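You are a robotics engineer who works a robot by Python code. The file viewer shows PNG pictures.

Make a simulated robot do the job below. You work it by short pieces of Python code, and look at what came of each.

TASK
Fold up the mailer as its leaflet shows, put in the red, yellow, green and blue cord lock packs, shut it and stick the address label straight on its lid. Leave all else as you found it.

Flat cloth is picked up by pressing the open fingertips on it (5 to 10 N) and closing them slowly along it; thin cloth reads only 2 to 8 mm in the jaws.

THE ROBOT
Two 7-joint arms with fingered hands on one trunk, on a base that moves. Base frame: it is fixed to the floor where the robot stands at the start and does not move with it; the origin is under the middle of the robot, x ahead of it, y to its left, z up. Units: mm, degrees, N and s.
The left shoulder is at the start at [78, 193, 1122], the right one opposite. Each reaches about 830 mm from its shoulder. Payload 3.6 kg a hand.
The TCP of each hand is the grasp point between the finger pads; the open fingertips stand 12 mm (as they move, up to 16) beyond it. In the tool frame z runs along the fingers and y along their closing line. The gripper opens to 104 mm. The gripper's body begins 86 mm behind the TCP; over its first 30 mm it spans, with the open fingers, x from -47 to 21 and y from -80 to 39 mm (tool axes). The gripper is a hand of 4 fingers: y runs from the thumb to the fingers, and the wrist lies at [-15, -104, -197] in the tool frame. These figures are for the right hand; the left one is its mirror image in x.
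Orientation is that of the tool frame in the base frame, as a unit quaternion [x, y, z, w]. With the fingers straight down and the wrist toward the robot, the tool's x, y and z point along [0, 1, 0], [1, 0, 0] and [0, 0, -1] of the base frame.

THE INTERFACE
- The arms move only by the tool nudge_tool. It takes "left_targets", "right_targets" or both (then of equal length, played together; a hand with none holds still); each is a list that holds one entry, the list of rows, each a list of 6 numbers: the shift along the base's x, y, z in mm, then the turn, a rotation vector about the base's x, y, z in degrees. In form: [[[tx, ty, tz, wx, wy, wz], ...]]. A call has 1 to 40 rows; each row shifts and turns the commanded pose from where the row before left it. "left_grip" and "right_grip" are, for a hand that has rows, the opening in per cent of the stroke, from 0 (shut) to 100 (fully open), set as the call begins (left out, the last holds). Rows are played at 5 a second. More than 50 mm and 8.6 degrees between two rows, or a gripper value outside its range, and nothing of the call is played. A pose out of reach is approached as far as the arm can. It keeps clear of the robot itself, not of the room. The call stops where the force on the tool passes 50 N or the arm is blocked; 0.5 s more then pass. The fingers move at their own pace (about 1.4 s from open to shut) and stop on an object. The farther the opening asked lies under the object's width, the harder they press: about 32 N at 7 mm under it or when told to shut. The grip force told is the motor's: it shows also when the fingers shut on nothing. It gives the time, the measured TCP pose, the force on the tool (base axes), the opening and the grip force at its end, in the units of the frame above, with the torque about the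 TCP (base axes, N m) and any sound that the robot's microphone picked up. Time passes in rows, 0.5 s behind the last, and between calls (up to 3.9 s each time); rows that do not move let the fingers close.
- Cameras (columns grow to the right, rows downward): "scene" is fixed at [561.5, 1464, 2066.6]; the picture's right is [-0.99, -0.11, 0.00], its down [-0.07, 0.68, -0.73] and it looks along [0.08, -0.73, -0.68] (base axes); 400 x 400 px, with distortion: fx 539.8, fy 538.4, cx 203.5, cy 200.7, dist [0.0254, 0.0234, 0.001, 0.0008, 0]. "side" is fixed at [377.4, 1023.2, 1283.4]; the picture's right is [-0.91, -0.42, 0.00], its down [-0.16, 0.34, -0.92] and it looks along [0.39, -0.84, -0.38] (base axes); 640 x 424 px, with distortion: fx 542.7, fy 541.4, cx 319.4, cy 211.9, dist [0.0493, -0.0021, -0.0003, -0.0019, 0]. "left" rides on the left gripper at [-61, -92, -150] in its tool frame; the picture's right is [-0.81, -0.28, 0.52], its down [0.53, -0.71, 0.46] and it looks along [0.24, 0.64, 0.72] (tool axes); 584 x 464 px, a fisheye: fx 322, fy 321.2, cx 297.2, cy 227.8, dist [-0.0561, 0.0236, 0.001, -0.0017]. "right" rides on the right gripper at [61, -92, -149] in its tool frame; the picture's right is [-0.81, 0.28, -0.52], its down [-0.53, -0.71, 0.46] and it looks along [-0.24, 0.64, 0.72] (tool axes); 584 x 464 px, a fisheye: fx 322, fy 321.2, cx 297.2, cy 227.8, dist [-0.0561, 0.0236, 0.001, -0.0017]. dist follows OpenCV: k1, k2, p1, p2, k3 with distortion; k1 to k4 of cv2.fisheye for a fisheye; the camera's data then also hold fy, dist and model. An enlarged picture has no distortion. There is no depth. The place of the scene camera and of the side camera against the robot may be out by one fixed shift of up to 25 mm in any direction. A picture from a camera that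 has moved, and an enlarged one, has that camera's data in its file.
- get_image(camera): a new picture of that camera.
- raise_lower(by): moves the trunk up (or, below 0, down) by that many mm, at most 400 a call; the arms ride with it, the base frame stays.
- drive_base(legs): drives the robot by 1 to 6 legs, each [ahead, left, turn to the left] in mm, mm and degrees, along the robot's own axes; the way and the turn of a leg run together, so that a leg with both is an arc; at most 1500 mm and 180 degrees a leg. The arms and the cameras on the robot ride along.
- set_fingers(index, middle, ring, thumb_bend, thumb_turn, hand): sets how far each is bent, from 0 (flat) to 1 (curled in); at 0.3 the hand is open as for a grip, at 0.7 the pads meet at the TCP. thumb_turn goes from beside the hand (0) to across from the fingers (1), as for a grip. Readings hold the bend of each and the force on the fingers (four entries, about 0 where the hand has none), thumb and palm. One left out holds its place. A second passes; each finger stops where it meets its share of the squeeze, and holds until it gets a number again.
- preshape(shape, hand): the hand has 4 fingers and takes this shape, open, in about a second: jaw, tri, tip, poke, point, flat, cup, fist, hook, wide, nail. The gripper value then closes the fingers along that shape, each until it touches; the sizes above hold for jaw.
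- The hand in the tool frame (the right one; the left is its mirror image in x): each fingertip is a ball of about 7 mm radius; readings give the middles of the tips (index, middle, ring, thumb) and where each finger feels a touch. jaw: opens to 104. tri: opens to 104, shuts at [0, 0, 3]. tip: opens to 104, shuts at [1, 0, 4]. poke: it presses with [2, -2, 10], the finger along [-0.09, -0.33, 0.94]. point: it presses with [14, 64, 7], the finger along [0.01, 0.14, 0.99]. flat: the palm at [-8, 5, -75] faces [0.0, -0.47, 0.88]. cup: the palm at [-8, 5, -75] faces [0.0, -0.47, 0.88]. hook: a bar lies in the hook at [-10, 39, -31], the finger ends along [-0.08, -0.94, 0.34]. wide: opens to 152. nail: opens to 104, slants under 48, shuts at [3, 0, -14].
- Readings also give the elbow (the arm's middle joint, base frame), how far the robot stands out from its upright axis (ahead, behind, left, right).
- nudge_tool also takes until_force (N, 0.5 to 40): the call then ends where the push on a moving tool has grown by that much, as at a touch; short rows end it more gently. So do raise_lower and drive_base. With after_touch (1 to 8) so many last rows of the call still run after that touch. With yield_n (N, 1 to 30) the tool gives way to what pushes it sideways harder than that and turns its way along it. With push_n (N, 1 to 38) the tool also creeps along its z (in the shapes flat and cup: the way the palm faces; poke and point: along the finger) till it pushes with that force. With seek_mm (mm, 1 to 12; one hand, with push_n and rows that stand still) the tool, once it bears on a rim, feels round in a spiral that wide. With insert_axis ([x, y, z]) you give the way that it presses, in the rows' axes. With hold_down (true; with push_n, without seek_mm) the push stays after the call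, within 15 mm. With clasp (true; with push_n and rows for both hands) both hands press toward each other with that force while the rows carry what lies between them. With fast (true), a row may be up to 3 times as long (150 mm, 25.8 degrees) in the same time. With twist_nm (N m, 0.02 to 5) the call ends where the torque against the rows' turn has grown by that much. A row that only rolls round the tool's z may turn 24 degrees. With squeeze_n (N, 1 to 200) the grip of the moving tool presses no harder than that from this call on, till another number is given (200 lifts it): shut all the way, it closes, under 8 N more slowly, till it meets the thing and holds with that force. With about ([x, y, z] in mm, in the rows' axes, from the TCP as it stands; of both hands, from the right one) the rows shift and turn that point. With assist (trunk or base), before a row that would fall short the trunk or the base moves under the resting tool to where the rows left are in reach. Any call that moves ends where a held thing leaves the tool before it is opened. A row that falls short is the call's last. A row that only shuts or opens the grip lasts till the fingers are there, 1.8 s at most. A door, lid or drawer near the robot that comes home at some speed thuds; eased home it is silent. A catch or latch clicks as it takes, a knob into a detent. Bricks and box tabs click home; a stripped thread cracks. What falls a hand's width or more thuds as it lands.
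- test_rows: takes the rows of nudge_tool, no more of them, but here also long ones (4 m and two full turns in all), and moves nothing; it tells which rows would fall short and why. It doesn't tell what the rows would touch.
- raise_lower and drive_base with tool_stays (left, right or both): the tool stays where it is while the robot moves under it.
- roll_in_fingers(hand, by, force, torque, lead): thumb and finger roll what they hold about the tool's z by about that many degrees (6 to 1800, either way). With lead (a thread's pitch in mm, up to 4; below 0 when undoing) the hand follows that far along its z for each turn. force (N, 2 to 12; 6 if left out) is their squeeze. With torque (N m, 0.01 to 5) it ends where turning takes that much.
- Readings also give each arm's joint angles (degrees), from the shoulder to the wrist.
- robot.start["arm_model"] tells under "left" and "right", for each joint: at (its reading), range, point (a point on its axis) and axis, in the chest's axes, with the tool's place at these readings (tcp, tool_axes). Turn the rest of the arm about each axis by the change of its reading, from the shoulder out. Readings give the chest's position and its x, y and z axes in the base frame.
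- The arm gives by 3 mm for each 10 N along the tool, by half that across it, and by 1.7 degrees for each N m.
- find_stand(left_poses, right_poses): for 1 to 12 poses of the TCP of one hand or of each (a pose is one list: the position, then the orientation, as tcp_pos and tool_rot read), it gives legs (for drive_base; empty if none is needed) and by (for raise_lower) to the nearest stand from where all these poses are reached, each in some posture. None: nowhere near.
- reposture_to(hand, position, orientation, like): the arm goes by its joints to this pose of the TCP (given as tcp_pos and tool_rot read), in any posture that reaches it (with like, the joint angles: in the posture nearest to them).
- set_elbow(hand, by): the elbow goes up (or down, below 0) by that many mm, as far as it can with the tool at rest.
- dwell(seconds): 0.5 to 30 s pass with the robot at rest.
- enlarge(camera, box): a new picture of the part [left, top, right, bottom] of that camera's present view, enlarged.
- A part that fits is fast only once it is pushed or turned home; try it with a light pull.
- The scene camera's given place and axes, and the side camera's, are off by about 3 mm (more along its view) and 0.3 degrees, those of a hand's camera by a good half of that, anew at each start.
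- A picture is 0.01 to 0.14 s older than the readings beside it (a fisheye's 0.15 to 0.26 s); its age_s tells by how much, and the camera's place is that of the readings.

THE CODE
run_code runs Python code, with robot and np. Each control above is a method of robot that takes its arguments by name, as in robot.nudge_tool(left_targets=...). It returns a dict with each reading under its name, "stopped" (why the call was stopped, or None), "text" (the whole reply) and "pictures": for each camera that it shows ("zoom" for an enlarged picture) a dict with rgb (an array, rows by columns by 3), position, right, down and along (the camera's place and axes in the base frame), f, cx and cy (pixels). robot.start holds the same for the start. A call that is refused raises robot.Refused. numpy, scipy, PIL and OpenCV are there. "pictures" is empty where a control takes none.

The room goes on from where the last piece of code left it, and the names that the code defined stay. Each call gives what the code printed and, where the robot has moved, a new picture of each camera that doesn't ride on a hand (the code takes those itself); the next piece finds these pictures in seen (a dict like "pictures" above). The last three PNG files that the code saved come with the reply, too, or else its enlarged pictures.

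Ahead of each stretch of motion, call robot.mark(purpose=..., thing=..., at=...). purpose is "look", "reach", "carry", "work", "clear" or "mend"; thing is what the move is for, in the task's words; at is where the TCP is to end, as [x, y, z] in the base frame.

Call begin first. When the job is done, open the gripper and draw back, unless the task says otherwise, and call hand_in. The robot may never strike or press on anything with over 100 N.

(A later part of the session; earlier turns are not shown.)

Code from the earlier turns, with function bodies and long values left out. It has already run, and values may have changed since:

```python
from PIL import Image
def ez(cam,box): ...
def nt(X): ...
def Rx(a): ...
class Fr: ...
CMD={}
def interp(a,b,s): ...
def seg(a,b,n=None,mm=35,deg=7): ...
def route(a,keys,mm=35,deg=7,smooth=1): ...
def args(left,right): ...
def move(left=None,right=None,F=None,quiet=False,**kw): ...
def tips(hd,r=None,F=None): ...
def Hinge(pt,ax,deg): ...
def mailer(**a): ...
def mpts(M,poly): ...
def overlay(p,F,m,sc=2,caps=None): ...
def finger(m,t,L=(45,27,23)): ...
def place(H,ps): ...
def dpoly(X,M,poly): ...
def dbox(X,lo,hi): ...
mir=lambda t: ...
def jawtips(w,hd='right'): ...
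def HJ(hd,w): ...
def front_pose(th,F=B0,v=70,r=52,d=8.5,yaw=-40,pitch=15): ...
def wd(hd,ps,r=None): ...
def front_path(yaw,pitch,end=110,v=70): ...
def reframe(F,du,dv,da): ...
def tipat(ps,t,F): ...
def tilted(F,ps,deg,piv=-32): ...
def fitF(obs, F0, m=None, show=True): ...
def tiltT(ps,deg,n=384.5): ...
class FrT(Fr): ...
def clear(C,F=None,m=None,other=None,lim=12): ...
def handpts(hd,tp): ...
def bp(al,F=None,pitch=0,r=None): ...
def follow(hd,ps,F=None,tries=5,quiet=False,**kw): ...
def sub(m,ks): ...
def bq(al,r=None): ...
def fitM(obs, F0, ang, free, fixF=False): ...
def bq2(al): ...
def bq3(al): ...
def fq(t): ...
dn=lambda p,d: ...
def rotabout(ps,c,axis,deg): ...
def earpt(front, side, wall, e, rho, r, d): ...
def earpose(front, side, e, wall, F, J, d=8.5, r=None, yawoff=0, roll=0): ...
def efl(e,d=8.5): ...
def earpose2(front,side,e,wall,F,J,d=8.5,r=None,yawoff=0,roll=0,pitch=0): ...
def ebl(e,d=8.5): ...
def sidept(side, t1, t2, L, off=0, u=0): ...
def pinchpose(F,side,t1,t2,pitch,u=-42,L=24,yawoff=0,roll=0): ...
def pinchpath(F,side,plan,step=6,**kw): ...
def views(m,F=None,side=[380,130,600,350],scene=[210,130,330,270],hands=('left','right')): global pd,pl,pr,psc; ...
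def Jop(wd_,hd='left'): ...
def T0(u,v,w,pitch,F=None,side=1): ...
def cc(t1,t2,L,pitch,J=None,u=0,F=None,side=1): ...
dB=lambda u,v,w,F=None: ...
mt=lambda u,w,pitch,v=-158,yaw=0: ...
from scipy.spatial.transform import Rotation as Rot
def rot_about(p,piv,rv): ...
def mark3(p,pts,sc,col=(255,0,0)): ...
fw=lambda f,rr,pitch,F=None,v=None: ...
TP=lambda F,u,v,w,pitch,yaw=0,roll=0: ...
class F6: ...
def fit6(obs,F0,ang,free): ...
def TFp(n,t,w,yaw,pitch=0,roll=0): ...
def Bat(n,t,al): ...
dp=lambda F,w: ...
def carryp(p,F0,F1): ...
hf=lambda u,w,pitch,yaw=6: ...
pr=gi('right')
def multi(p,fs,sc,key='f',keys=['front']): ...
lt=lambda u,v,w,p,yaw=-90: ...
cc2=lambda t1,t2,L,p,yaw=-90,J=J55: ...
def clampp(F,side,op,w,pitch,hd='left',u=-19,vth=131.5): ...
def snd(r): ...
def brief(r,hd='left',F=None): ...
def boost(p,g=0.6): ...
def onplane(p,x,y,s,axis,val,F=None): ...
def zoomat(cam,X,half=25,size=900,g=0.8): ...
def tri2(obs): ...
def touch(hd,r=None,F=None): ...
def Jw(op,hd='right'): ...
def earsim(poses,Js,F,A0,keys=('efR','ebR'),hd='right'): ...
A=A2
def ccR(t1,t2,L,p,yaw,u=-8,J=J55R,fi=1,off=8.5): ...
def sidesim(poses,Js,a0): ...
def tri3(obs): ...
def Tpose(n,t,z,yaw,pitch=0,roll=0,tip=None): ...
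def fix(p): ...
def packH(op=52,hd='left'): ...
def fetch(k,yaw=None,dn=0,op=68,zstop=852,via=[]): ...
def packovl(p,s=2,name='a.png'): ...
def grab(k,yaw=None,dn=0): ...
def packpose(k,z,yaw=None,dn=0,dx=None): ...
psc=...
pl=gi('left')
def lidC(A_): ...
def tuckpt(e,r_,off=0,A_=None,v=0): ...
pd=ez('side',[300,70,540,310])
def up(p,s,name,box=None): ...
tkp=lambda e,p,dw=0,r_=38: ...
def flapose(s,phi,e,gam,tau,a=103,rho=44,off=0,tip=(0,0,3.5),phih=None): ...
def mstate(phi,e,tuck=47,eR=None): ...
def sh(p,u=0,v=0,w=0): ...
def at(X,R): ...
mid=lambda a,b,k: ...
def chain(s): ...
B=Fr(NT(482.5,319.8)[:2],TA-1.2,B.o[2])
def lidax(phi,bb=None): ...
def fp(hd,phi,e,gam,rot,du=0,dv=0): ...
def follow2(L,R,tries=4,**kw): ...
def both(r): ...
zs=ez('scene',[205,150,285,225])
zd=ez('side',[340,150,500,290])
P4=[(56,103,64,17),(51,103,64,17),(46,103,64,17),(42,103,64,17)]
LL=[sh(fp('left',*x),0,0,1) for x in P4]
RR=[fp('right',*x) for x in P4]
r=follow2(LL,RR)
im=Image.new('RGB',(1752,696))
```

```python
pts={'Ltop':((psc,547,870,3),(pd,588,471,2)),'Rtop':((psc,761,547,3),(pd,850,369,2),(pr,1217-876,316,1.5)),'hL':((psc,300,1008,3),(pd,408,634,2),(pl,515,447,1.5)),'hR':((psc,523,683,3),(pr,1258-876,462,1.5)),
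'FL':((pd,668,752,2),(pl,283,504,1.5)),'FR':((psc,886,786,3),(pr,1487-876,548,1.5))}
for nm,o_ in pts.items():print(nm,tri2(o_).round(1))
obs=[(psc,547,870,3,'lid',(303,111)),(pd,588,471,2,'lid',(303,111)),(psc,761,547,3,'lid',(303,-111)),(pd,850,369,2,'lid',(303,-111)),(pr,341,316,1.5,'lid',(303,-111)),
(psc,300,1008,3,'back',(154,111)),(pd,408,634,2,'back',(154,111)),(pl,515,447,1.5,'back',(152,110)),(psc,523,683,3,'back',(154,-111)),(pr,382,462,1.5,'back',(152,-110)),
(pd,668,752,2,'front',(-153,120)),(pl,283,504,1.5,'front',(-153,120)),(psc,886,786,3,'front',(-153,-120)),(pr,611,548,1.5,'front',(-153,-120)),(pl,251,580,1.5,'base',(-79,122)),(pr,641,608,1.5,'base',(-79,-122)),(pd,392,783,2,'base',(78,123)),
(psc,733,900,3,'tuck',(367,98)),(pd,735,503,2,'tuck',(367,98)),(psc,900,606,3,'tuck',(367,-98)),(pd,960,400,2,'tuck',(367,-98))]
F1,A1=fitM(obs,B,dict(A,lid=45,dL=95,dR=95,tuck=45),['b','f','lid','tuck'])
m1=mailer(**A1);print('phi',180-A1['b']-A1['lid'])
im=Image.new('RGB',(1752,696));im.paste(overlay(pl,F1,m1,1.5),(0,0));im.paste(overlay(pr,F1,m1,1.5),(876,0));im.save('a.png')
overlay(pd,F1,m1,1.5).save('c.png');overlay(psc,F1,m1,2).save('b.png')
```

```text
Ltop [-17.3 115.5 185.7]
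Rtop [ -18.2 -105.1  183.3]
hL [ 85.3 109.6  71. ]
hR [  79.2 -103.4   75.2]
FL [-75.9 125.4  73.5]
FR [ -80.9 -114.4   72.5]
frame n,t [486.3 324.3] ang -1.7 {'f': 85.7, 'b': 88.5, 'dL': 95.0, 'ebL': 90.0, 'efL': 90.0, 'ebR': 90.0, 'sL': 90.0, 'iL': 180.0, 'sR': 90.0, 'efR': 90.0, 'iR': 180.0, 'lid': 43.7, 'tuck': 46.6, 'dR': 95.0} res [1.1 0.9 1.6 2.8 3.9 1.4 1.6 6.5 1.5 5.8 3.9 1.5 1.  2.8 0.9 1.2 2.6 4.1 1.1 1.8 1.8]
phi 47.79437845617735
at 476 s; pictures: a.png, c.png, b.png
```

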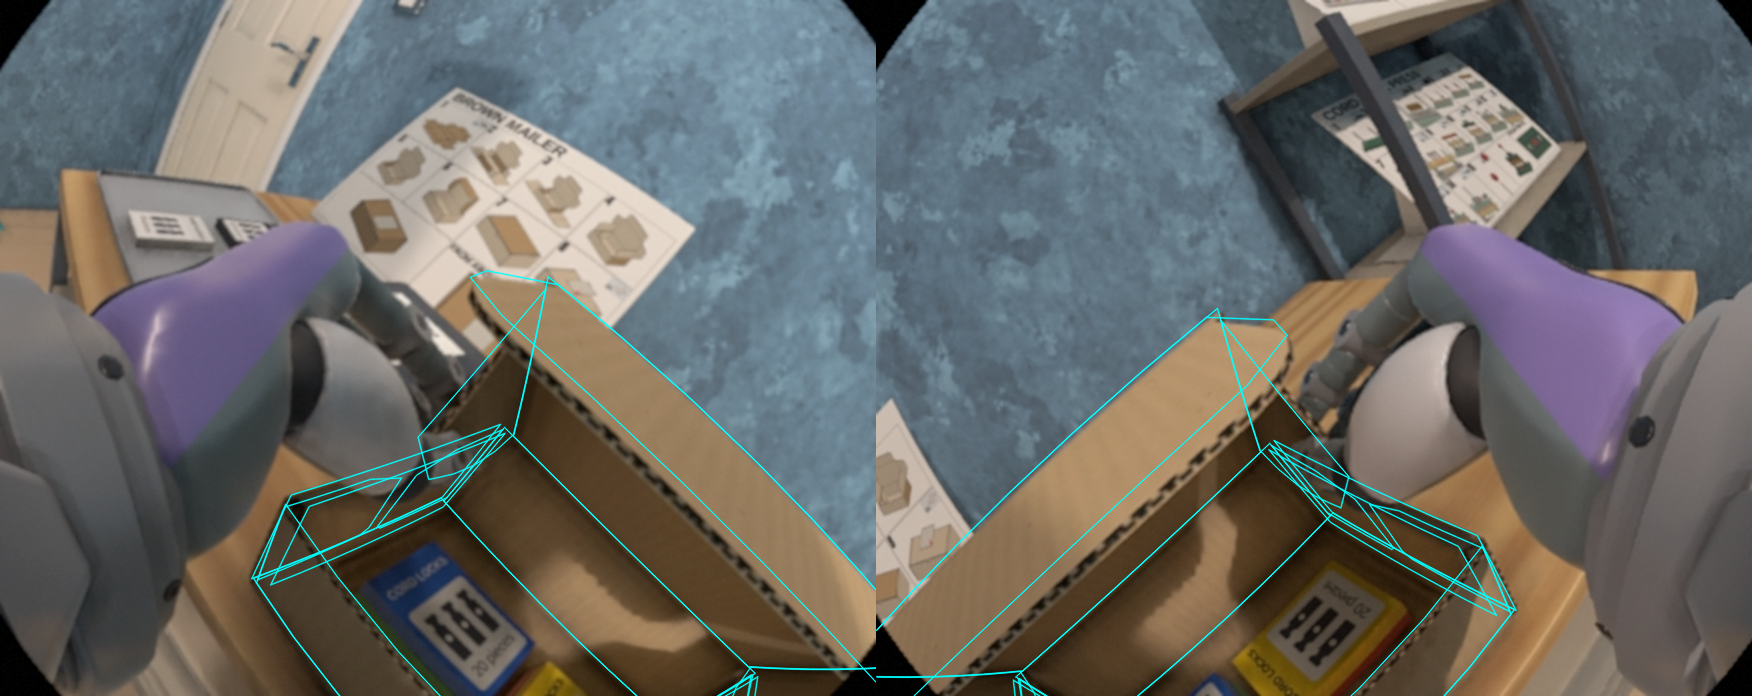

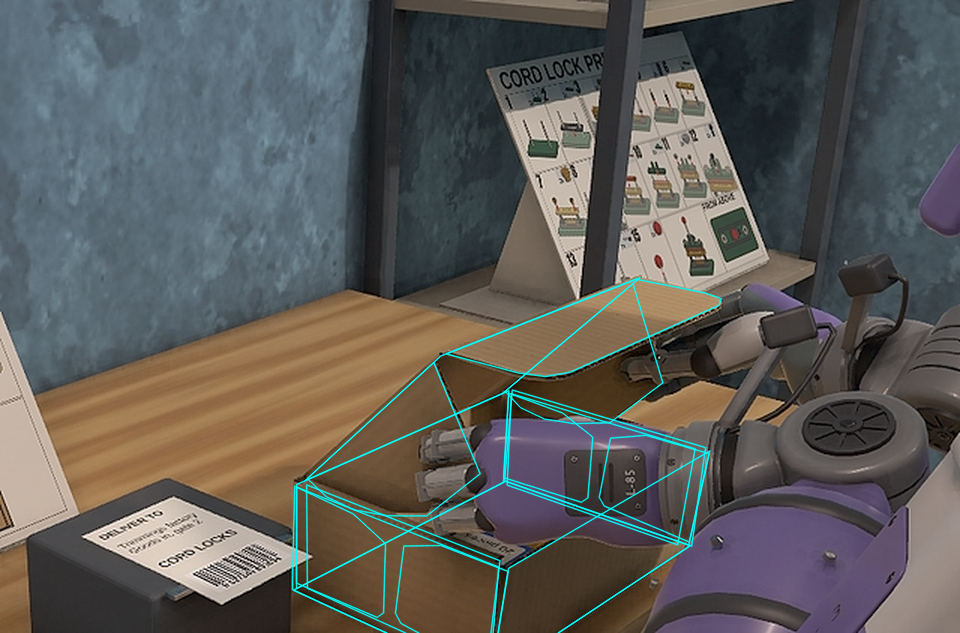

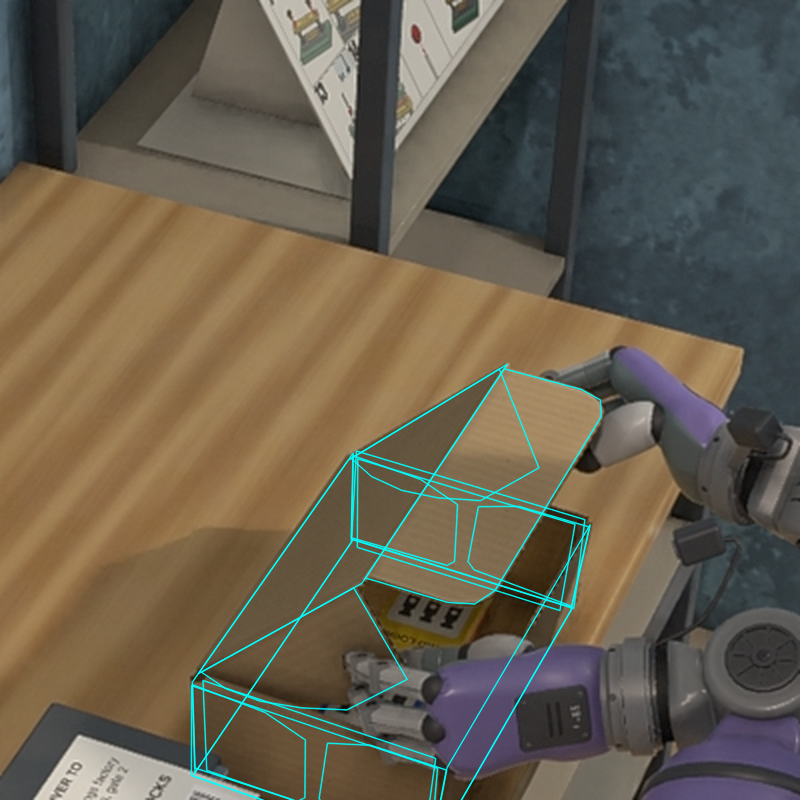

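```python
B=Fr(F1.o[:2],F1.a,B.o[2]);A.update(f=86,b=88.3,lid=43.7,dL=92,dR=92,tuck=47)
def ccpts(phi,e,a,r_):
    H=lidC(A)[0]+[0,0.5];L=np.radians(180-phi);l=np.array([np.cos(L),np.sin(L)]);o=np.array([np.sin(L),-np.cos(L)])
    t=L+np.radians(e);d=np.array([np.cos(t),np.sin(t)]);ot=np.array([np.sin(t),-np.cos(t)])
    return H+a*l+8.5*o,H+149*l+r_*d+8.5*ot,H+149*l+69*d
VC=8
def ccpose(Fp,Tp,op=None,anchor=.5):
    d=Fp-Tp;D=np.linalg.norm(d);y=d/D;p=np.degrees(np.arctan2(y[1],y[0]))
    op=D-15.3 if op is None else op
    M=Tp+anchor*d+y*(.5-anchor)*(op+15.3)+y*.65
    return B.pose([M[0],VC,M[1]],0,p,0,tip=[0,0,3.6]),op,p
SEQ=[(47.5,47,78,44),(46,58,78,43.5),(45,69,78.5,43),(43.5,80,79,42),(42,90,79,41.5),(40,98,79.5,41),(37,103,80,40),(32,104,80,40),(27,103,80,40),(22.5,102,80,40)]
for x in SEQ:
    Fp,Tp,tipt=ccpts(*x);ps,op,p=ccpose(Fp,Tp)
    C=place(handpts('right',Jop(op,'right')),ps)
    print(x,'op',round(op,1),'pitch',round(p,1),Fp.round(0),Tp.round(0),tipt.round(0),wd('right',[ps]),clear(C,B,mstate(x[0],92,x[1]),None,lim=6))
c0,op0,_=ccpose(*ccpts(*SEQ[0])[:2])
cr=sh(CMD['right'],0,-3,0);cl=sh(CMD['left'],0,12,0)
def zrot(p,deg): return (p[0],Rot.from_rotvec([0,0,np.radians(deg)])*p[1])
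k1=at([-48,-135,124],zrot(cr,8)[1]);k2=at([-42,-175,160],interp(zrot(cr,25),c0,.15)[1]);k3=at([-30,-150,222],interp(zrot(cr,25),c0,.45)[1]);k4=at([-5,-50,215],interp(zrot(cr,25),c0,.85)[1]);k5=sh(c0,8,0,18)
Rr=route(cr,[k1,k2,k3,k4,k5],mm=32,deg=7.5);m=mstate(47.5,90)
CL=place(handpts('left',r['left_fingertips']),cl)
for i,b_ in enumerate(Rr):
    C=place(handpts('right',Jop(min(op0,20*(i+1)),'right')),b_);print(i,B.inv(b_[0]).round(0),clear(C,B,m,CL,lim=15),wd('right',[b_]))
print(robot.test_rows(**args(None,[cr]+Rr+[c0]+[ccpose(*ccpts(*x)[:2])[0] for x in SEQ[3::3]])[0])['text'][:300])
```

```text
(47.5, 47, 78, 44) op 97.5 pitch -29.5 [ 33. 137.] [-65. 193.] [-90. 184.] [425] ['lid:middleD -0', 'tuck:thumbD -0']
(46, 58, 78, 43.5) op 93.9 pitch -24.0 [ 31. 136.] [-69. 180.] [-92. 167.] [401] ['lid:middleD -0', 'tuck:thumbD -0']
(45, 69, 78.5, 43) op 89.0 pitch -19.1 [ 30. 135.] [-69. 170.] [-89. 151.] [381] ['lid:middleD -0', 'tuck:thumbD -0']
(43.5, 80, 79, 42) op 83.1 pitch -14.0 [ 28. 135.] [-68. 158.] [-84. 135.] [362] ['lid:middleD 0', 'tuck:thumbD -0']
(42, 90, 79, 41.5) op 77.8 pitch -9.5 [ 26. 133.] [-66. 149.] [-78. 122.] [346] ['lid:middleD 0', 'tuck:thumbD -1']
(40, 98, 79.5, 41) op 72.7 pitch -5.1 [ 24. 132.] [-64. 139.] [-71. 111.] [331] ['lid:middleD 0', 'tuck:thumbD -1']
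(37, 103, 80, 40) op 69.0 pitch -1.1 [ 20. 129.] [-64. 131.] [-68. 101.] [317] ['lid:middleD 0', 'tuck:thumbD -1']
(32, 104, 80, 40) op 68.4 pitch 4.2 [ 16. 124.] [-68. 118.] [-68.  87.] [299] ['lid:middleD 0', 'tuck:thumbD -1']
(27, 103, 80, 40) op 69.0 pitch 8.9 [ 12. 118.] [-71. 105.] [-70.  75.] [286] ['lid:middleD 0', 'tuck:thumbD -1']
(22.5, 102, 80, 40) op 69.6 pitch 13.1 [  9. 112.] [-74.  93.] [-71.  63.] [277] ['lid:middleD 0', 'tuck:thumbD -1']
0 [ -37. -125.  122.] ['dR:thumbD -8'] [261]
1 [ -45. -135.  126.] ['dR:thumbD -0'] [255]
2 [ -46. -145.  133.] ['dR:thumbD 12'] [253]
3 [ -45. -155.  142.] [] [257]
4 [ -44. -165.  151.] [] [266]
5 [ -42. -171.  162.] [] [275]
6 [ -39. -169.  176.] [] [277]
7 [ -36. -162.  191.] [] [279]
8 [ -33. -156.  206.] [] [287]
9 [ -29. -147.  218.] [] [298]
10 [ -25. -130.  221.] [] [311]
11 [ -20. -110.  219.] [] [326]
12 [-15. -90. 218.] [] [345]
13 [-10. -70. 216.] [] [367]
14 [ -6. -50. 213.] [] [388]
15 [ -5. -31. 205.] [] [404]
16 [ -6. -11. 196.] [] [418]
17 [ -6.   8. 186.] [] [434]
every row is in reach
right fingertips at the last pose, as now bent (base frame): [[545.0, 181.0, 928.0], [534.0, 166.0, 927.0], [526.0, 153.0, 932.0], [527.0, 180.0, 927.0]]
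at 476 s; pictures: scene, side
```

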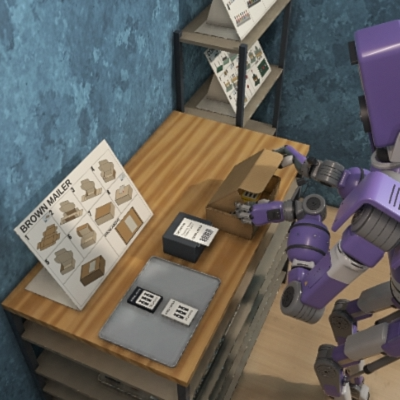

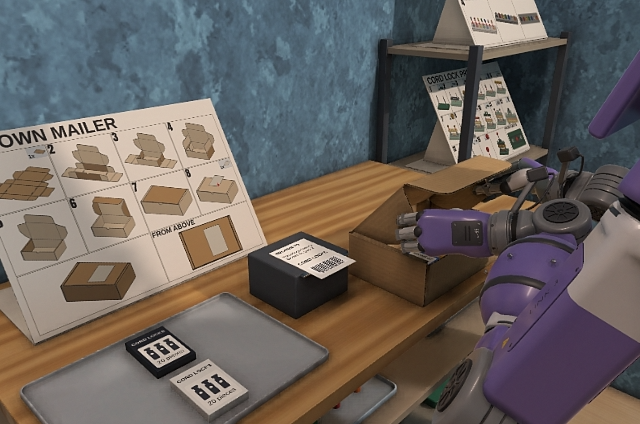

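```python
robot.mark(purpose='clear',thing="side flaps of the mailer's lid",at=cr[0].tolist())
r=follow2(seg(CMD['left'],cl,2),seg(CMD['right'],cr,2),squeeze_n=9);both(r)
k0=sh(cr,-6,-2,0);k1=at([-50,-130,122],zrot(cr,8)[1])
Rr=[cr]+route(cr,[k1,k2,k3,k4,k5],mm=32,deg=7.5)
t=robot.test_rows(**args(None,Rr)[0])['text'];print(t[:25])
if r['stopped'] is None and t.startswith('every'):
    robot.mark(purpose='reach',thing="mailer's lid and tuck flap",at=k5[0].tolist())
    r=follow('right',Rr,quiet=True,right_grip=62.5);both(r);print(r['right_fingertips'])
views(mstate(47.5,90),B,scene=[170,80,320,230],side=[300,50,540,290])
```

```text
None w 0.0 F [-1.   3.4 -0.5] ff [7.5, 3.1, 0.0, 0.0, 7.7, 0.0] [[-23.0, 117.0, 118.0], [-30.0, 117.0, 101.0], [-40.0, 120.0, 88.0], [-34.0, 104.0, 107.0]] []
   T [-0.1 -0.   0.1] err [ 2.  -2.3  0.7] [[-22.5, 112.1, 116.3], [-28.0, 112.1, 101.6], None, [-33.5, 109.4, 108.0]]
None w 0.2 F [-1.2 -4.7  2.9] ff [9.1, 3.2, 0.1, 0.0, 8.0, 0.1] [[-17.0, -116.0, 126.0], [-26.0, -118.0, 111.0], [-35.0, -121.0, 97.0], [-29.0, -102.0, 117.0]] []
   T [ 0.1 -0.1 -0.1] err [ 0.6 -1.1 -2.4] [[-17.7, -110.6, 125.3], [-21.8, -110.7, 111.5], None, [-31.4, -108.3, 119.0]]
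every row is in reach
rig
None w 0.1 F [0.8 1.7 2.2] ff [5.9, 1.1, 0.1, 0.0, 6.2, 0.0] [[-23.0, 112.0, 118.0], [-29.0, 114.0, 102.0], [-39.0, 117.0, 89.0], [-31.0, 99.0, 112.0]] []
   T [-0.   0.   0.1] err [ 1.3  1.2 -0.2] [[-23.3, 107.9, 117.0], [-30.5, 106.9, 102.4], None, [-33.4, 104.8, 112.4]]
None w 96.5 F [ 0.7 -0.2 -0.1] ff [0.1, 0.1, 0.1, 0.0, 0.1, 0.0] [[39.0, 16.0, 155.0], [38.0, -0.0, 155.0], [42.0, -16.0, 158.0], [-56.0, 11.0, 210.0]] []
   T [ 0.  0. -0.] err [ 0.5 -2.7  0.5] None
[[5.7, 54.2, 3.7], [-11.0, 53.9, 4.1], [-26.9, 55.6, 0.0], [0.2, -55.5, 3.2]]
at 482 s; pictures: scene, side, a.png, b.png, c.png
```

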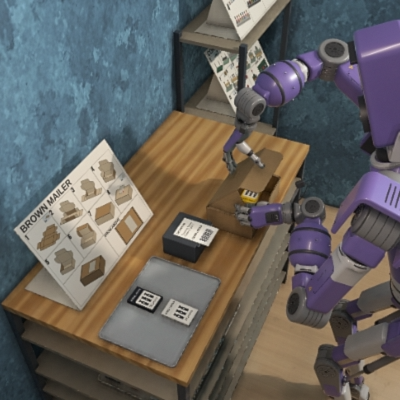

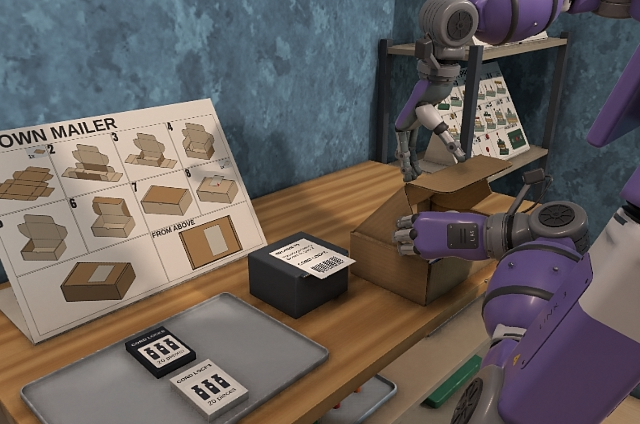

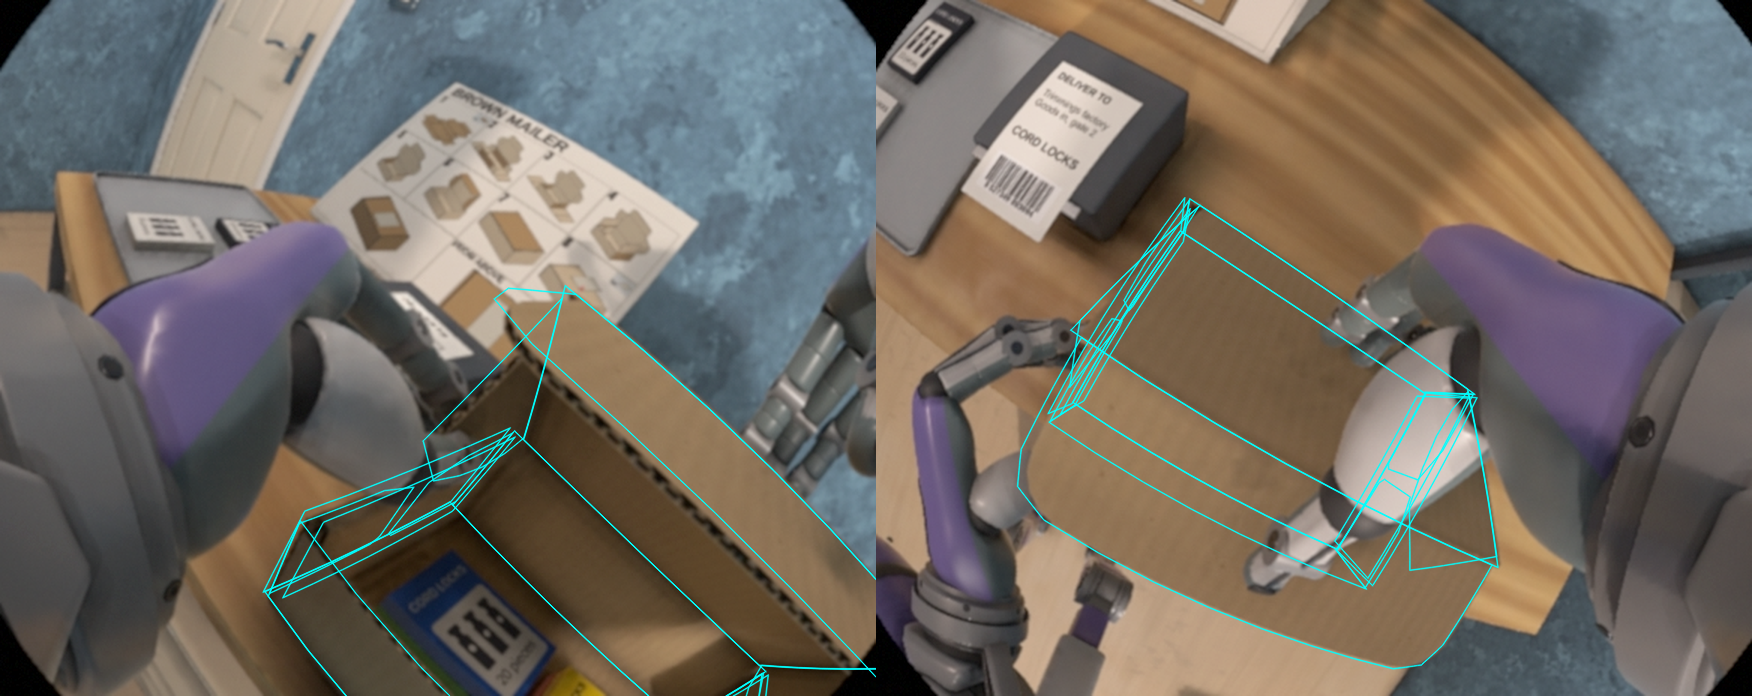

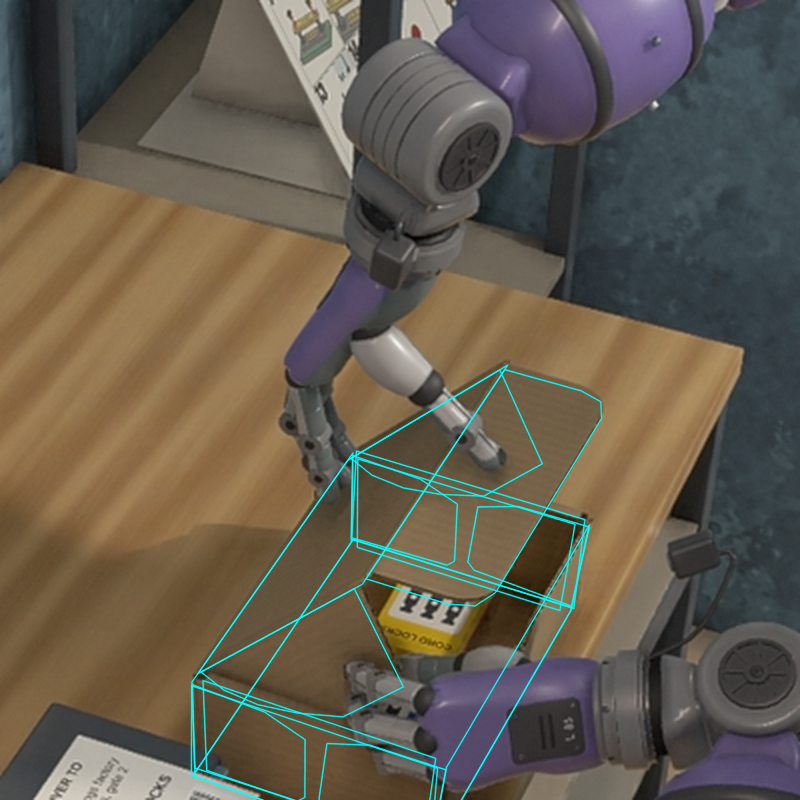

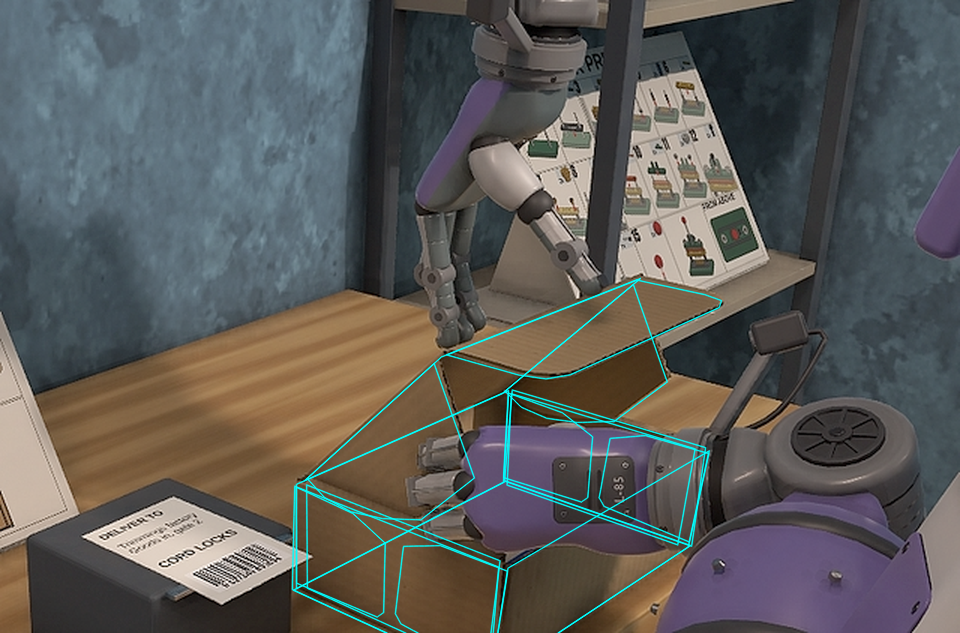

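```python
plab3=pr
zl1=ez('right',[40,20,220,190]);zl2=ez('side',[240,220,370,300]);zl3=ez('scene',[160,200,230,260])
print(zl1['rgb'].shape,zl2['rgb'].shape,zl3['rgb'].shape)
up(zl1,2,'a.png');up(zl2,2,'b.png');up(zl3,2.5,'c.png')
```

```text
(584, 584, 3) (422, 640, 3) (400, 400, 3)
at 482 s; pictures: a.png, b.png, c.png
```

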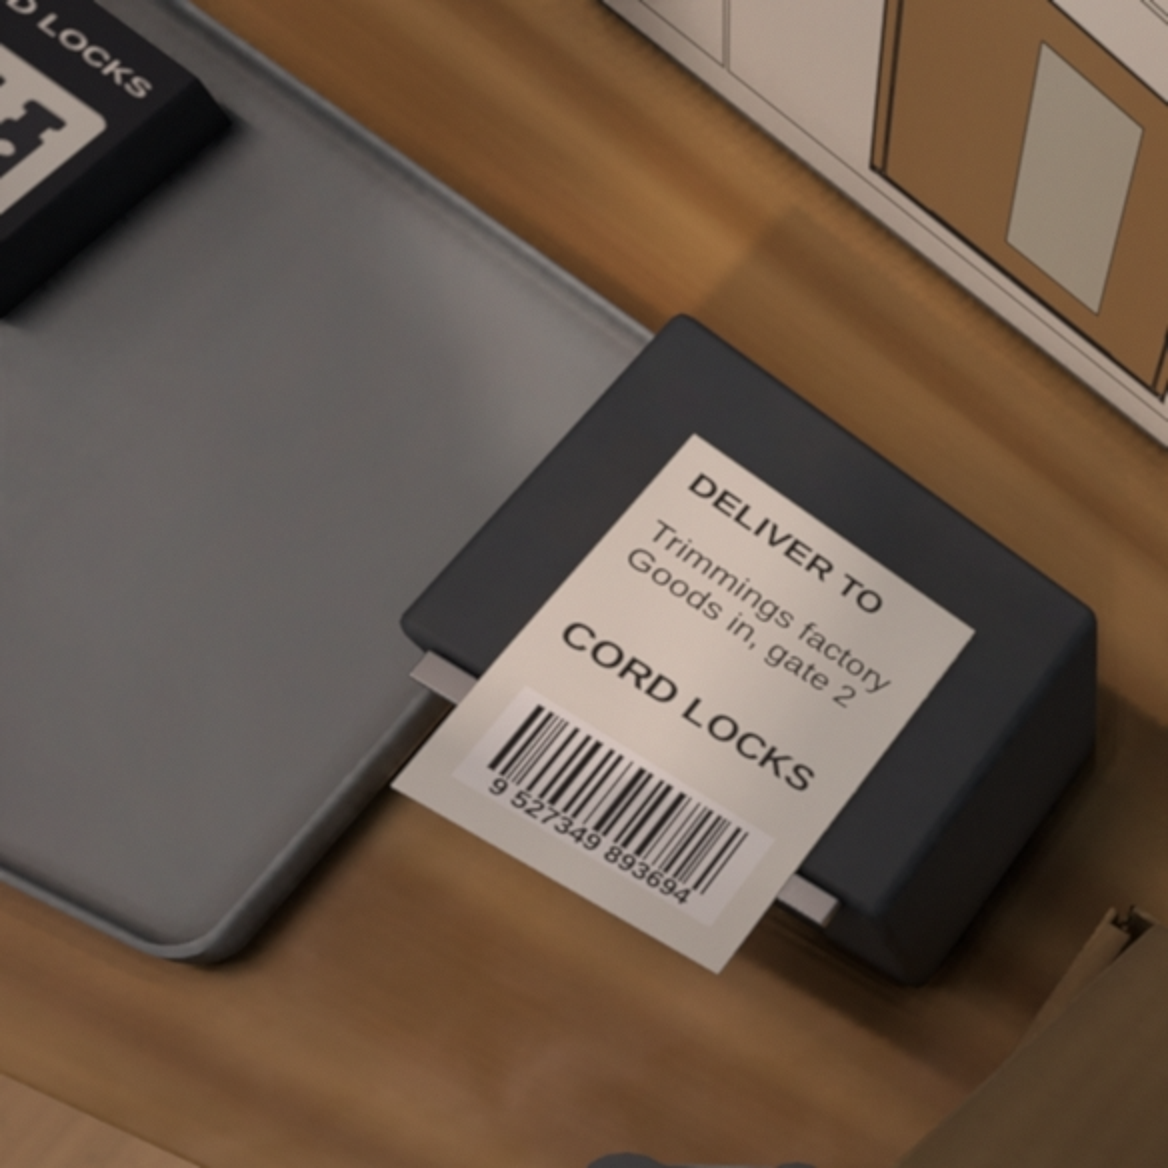

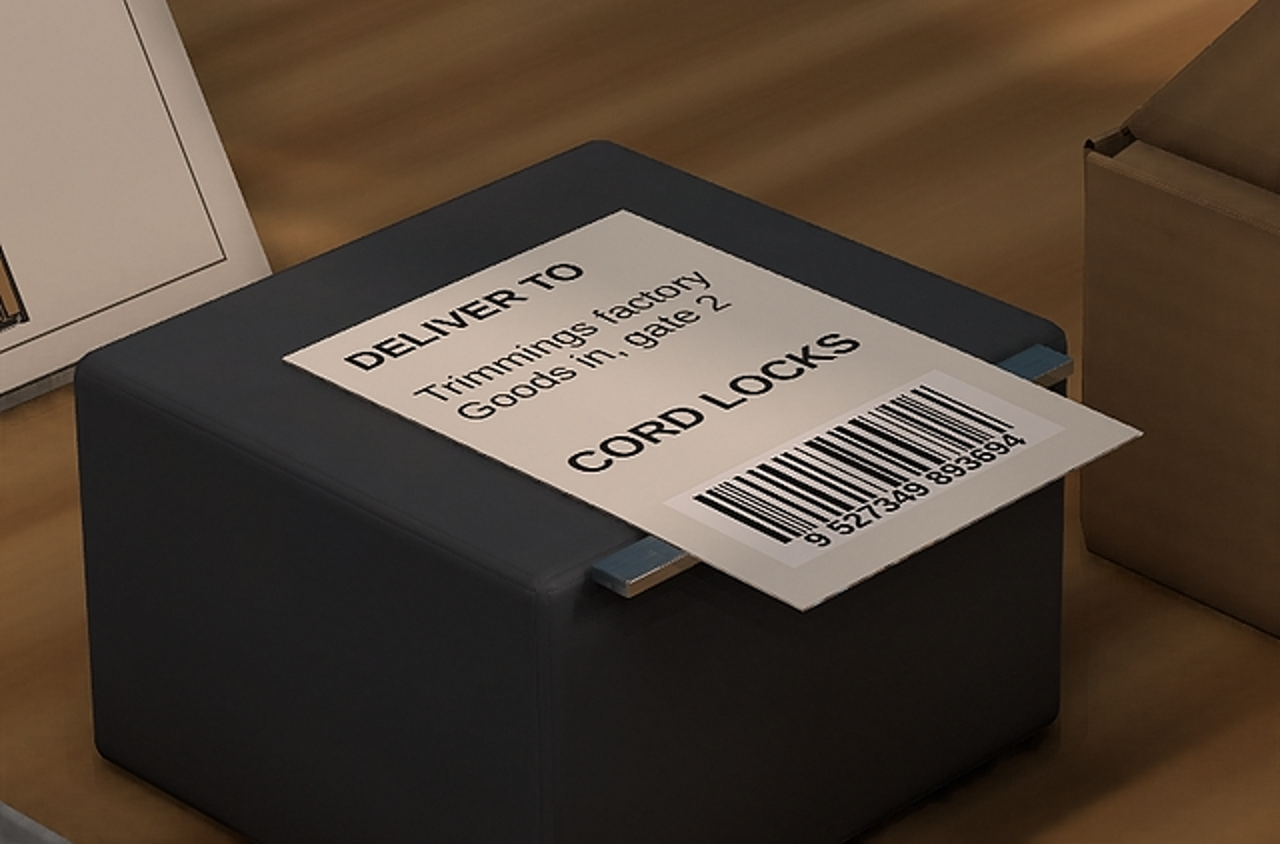

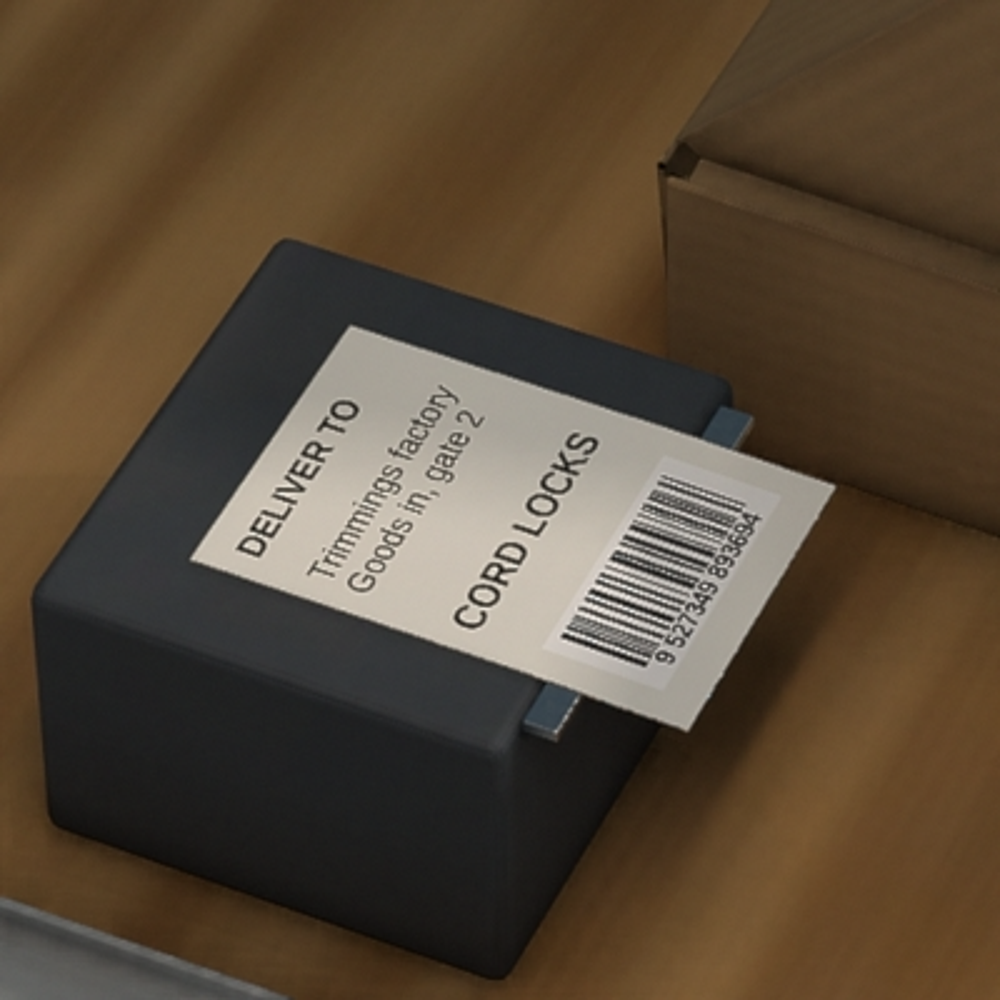

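```python
LP={'farL':((zl1,694,433,2),(zl2,282,357,2),(zl3,190,559,2.5)),'farR':((zl1,975,631,2),(zl2,622,209,2),(zl3,350,325,2.5)),
'nearL':((zl1,390,787,2),(zl2,805,610,2),(zl3,690,731,2.5)),'nearR':((zl1,719,974,2),(zl2,1143,433,2),(zl3,836,485,2.5)),
'barL':((zl1,411,674,2),(zl2,629,584,2),(zl3,556,733,2.5)),'barR':((zl1,826,921,2),(zl2,1073,363,2),(zl3,753,416,2.5))}
LC={}
for k_,o_ in LP.items():
    X=B.P([tri2(o_)])[0];LC[k_]=X;print(k_,nt(X).round(1),[nt(B.P([tri2((o_[i],o_[j]))])[0]).round(1).tolist() for i,j in((0,1),(0,2))])
print([np.linalg.norm(LC[a]-LC[b_]).round(1) for a,b_ in(('farL','farR'),('nearL','nearR'),('farL','nearL'),('farR','nearR'))])
d=nt((LC['farL']+LC['farR'])/2)-nt((LC['nearL']+LC['nearR'])/2);print(np.degrees(np.arctan2(d[1],d[0])))
d=nt((LC['farL']+LC['nearL'])/2)-nt((LC['farR']+LC['nearR'])/2);print(np.degrees(np.arctan2(-d[0],d[1])))
```

```text
farL [611.1 584.7 896.7] [[611.4, 584.8, 896.5], [610.5, 584.0, 896.0]]
farR [610.5 508.7 897.2] [[610.7, 508.8, 896.9], [609.9, 508.1, 896.6]]
nearL [496.9 585.1 895.5] [[497.3, 585.3, 895.3], [496.3, 584.4, 895.1]]
nearR [496.8 508.9 896. ] [[497.1, 509.1, 895.7], [496.3, 508.4, 896.0]]
barL [521.9 596.5 894.9] [[522.3, 596.7, 894.7], [521.3, 595.8, 894.6]]
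barR [521.5 496.8 895.3] [[522.0, 497.0, 894.9], [521.1, 496.4, 895.5]]
[np.float64(76.0), np.float64(76.2), np.float64(114.2), np.float64(113.7)]
-0.15758087172809712
-0.2801211827450212
at 482 s; pictures: none, as the robot has not moved
```

```python
def ccpose(Fp,Tp,D_=None,anchor=.5):
    d=Fp-Tp;D=np.linalg.norm(d);y=d/D;p=np.degrees(np.arctan2(y[1],y[0]))
    D_=D if D_ is None else D_
    M=Tp+anchor*d+y*(.5-anchor)*D_+y*.7
    return B.pose([M[0],VC,M[1]],0,p,0,tip=[0,0,3.6]),(D_-14.5)/1.52,p
VC=3
c0=ccpose(*ccpts(47.3,47,78,43)[:2],D_=109.5)[0]
LAB=dict(n=497,t=546.9,z=896.3)
labpre=Tpose(463,LAB['t']-1,908,0,70,0,[0,0,3.5])
cl=CMD['left']
k1=at([-52,128,116],zrot(cl,-8)[1]);k2=at([-58,170,120],interp(zrot(cl,-12),labpre,.25)[1]);k3=at([-48,210,108],interp(zrot(cl,-12),labpre,.7)[1])
Ll=[cl]+route(cl,[k1,k2,k3,labpre],mm=30,deg=7.5);m=mstate(47.5,90)
CR=place(handpts('right',Jop(95,'right')),c0)
for i,a in enumerate(Ll):
    C=place(handpts('left',Jop(min(42,20*(i+1)),'left')),a);print(i,B.inv(a[0]).round(0),clear(C,B,m,CR,lim=15),wd('left',[a]))
labg=Tpose(507,LAB['t']-1,LAB['z'],0,70,0,[0,0,3.5])
print(robot.test_rows(**args(Ll+[labg],None)[0])['text'][:300])
r=move(right=seg(CMD['right'],c0,3),quiet=True,squeeze_n=200);both(r)
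```

```text
0 [-29. 111. 113.] ['dL:thumbD 3', 'sL:ringD 12'] [343]
1 [-40. 120. 115.] ['dL:thumbD 7'] [322]
2 [-50. 129. 116.] ['dL:thumbD 6'] [305]
3 [-54. 142. 117.] ['dL:thumbD 10'] [297]
4 [-56. 156. 119.] [] [291]
5 [-57. 168. 119.] [] [289]
6 [-56. 178. 118.] [] [293]
7 [-54. 186. 115.] [] [299]
8 [-52. 194. 113.] [] [306]
9 [-50. 202. 110.] [] [313]
10 [-47. 209. 107.] [] [322]
11 [-43. 214. 100.] [] [335]
12 [-38. 217.  93.] [] [350]
13 [-33. 221.  85.] [] [365]
every row is in reach
left fingertips at the last pose, as now bent (base frame): [[651.0, 354.0, 901.0], [655.0, 370.0, 897.0], [655.0, 387.0, 895.0], [646.0, 361.0, 885.0]]
None w 0.1 F [0.8 0.1 2.5] ff [5.8, 1.1, 0.1, 0.0, 6.6, 0.0] [[-23.0, 113.0, 118.0], [-29.0, 114.0, 102.0], [-39.0, 117.0, 89.0], [-31.0, 99.0, 112.0]] []
   T [-0.  -0.   0.1] err [ 1.3  1.1 -0. ] [[-23.5, 107.1, 117.8], [-30.8, 107.4, 100.8], None, [-33.0, 105.0, 112.4]]
None w 96.5 F [-0.2 -0.2  0.5] ff [0.0, 0.1, 0.1, 0.1, 0.0, 0.0] [[31.0, 12.0, 138.0], [31.0, -4.0, 138.0], [34.0, -20.0, 140.0], [-64.0, 6.0, 193.0]] []
   T [0. 0. 0.] err [ 0.2 -3.3 -0.6] None
at 483 s; pictures: scene, side
```

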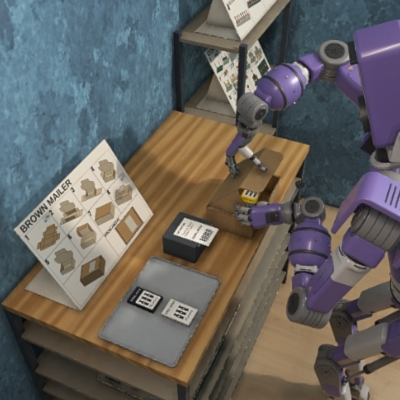

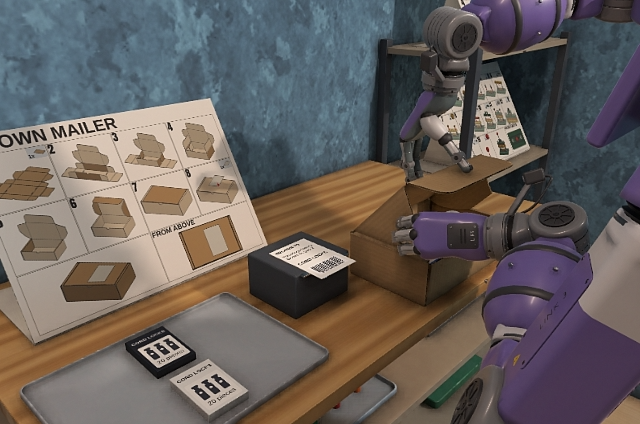

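```python
k0=at([-48,116,115],zrot(cl,-3)[1]);k1=at([-61,132,117],zrot(cl,-9)[1]);k2=at([-60,172,120],interp(zrot(cl,-12),labpre,.25)[1])
Ll=[cl]+route(cl,[k0,k1,k2,k3,labpre],mm=30,deg=7.5)
for i,a in enumerate(Ll[:6]):
    C=place(handpts('left',Jop(min(48,22*(i+1)),'left')),a);print(i,B.inv(a[0]).round(0),clear(C,B,m,CR,lim=15),wd('left',[a]))
t=robot.test_rows(**args(Ll,None)[0])['text'];print(t[:25])
if t.startswith('every'):
    robot.mark(purpose='reach',thing="address label",at=labpre[0].tolist())
    r=follow('left',Ll,quiet=True,left_grip=46);both(r)
views(mstate(47.5,90),B,scene=[170,80,320,230],side=[300,50,540,290])
```

```text
0 [-29. 111. 113.] ['dL:thumbD 4', 'sL:ringD 13'] [343]
1 [-46. 119. 115.] ['dL:thumbD 13'] [319]
2 [-58. 131. 117.] ['dL:thumbD 15'] [299]
3 [-61. 145. 118.] [] [290]
4 [-60. 159. 119.] [] [287]
5 [-59. 171. 119.] [] [287]
every row is in reach
lef
None w 46.5 F [-0.5 -1.2  0.1] ff [0.0, 0.0, 0.0, 0.0, 0.0, 0.0] [[-19.0, 216.0, 112.0], [-20.0, 232.0, 112.0], [-23.0, 248.0, 113.0], [-42.0, 221.0, 53.0]] []
   T [-0. -0.  0.] err [0.3 0.  1.4] None
None w 95.9 F [0.5 0.8 1.6] ff [0.3, 0.8, 0.1, 0.0, 0.2, 0.0] [[32.0, 12.0, 138.0], [32.0, -5.0, 137.0], [35.0, -21.0, 141.0], [-63.0, 6.0, 193.0]] []
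   T [-0.1 -0.1  0. ] err [-0.2 -2.9 -1.1] [None, [29.0, -3.1, 129.9], None, None]
at 488 s; pictures: scene, side, a.png, b.png, c.png
```

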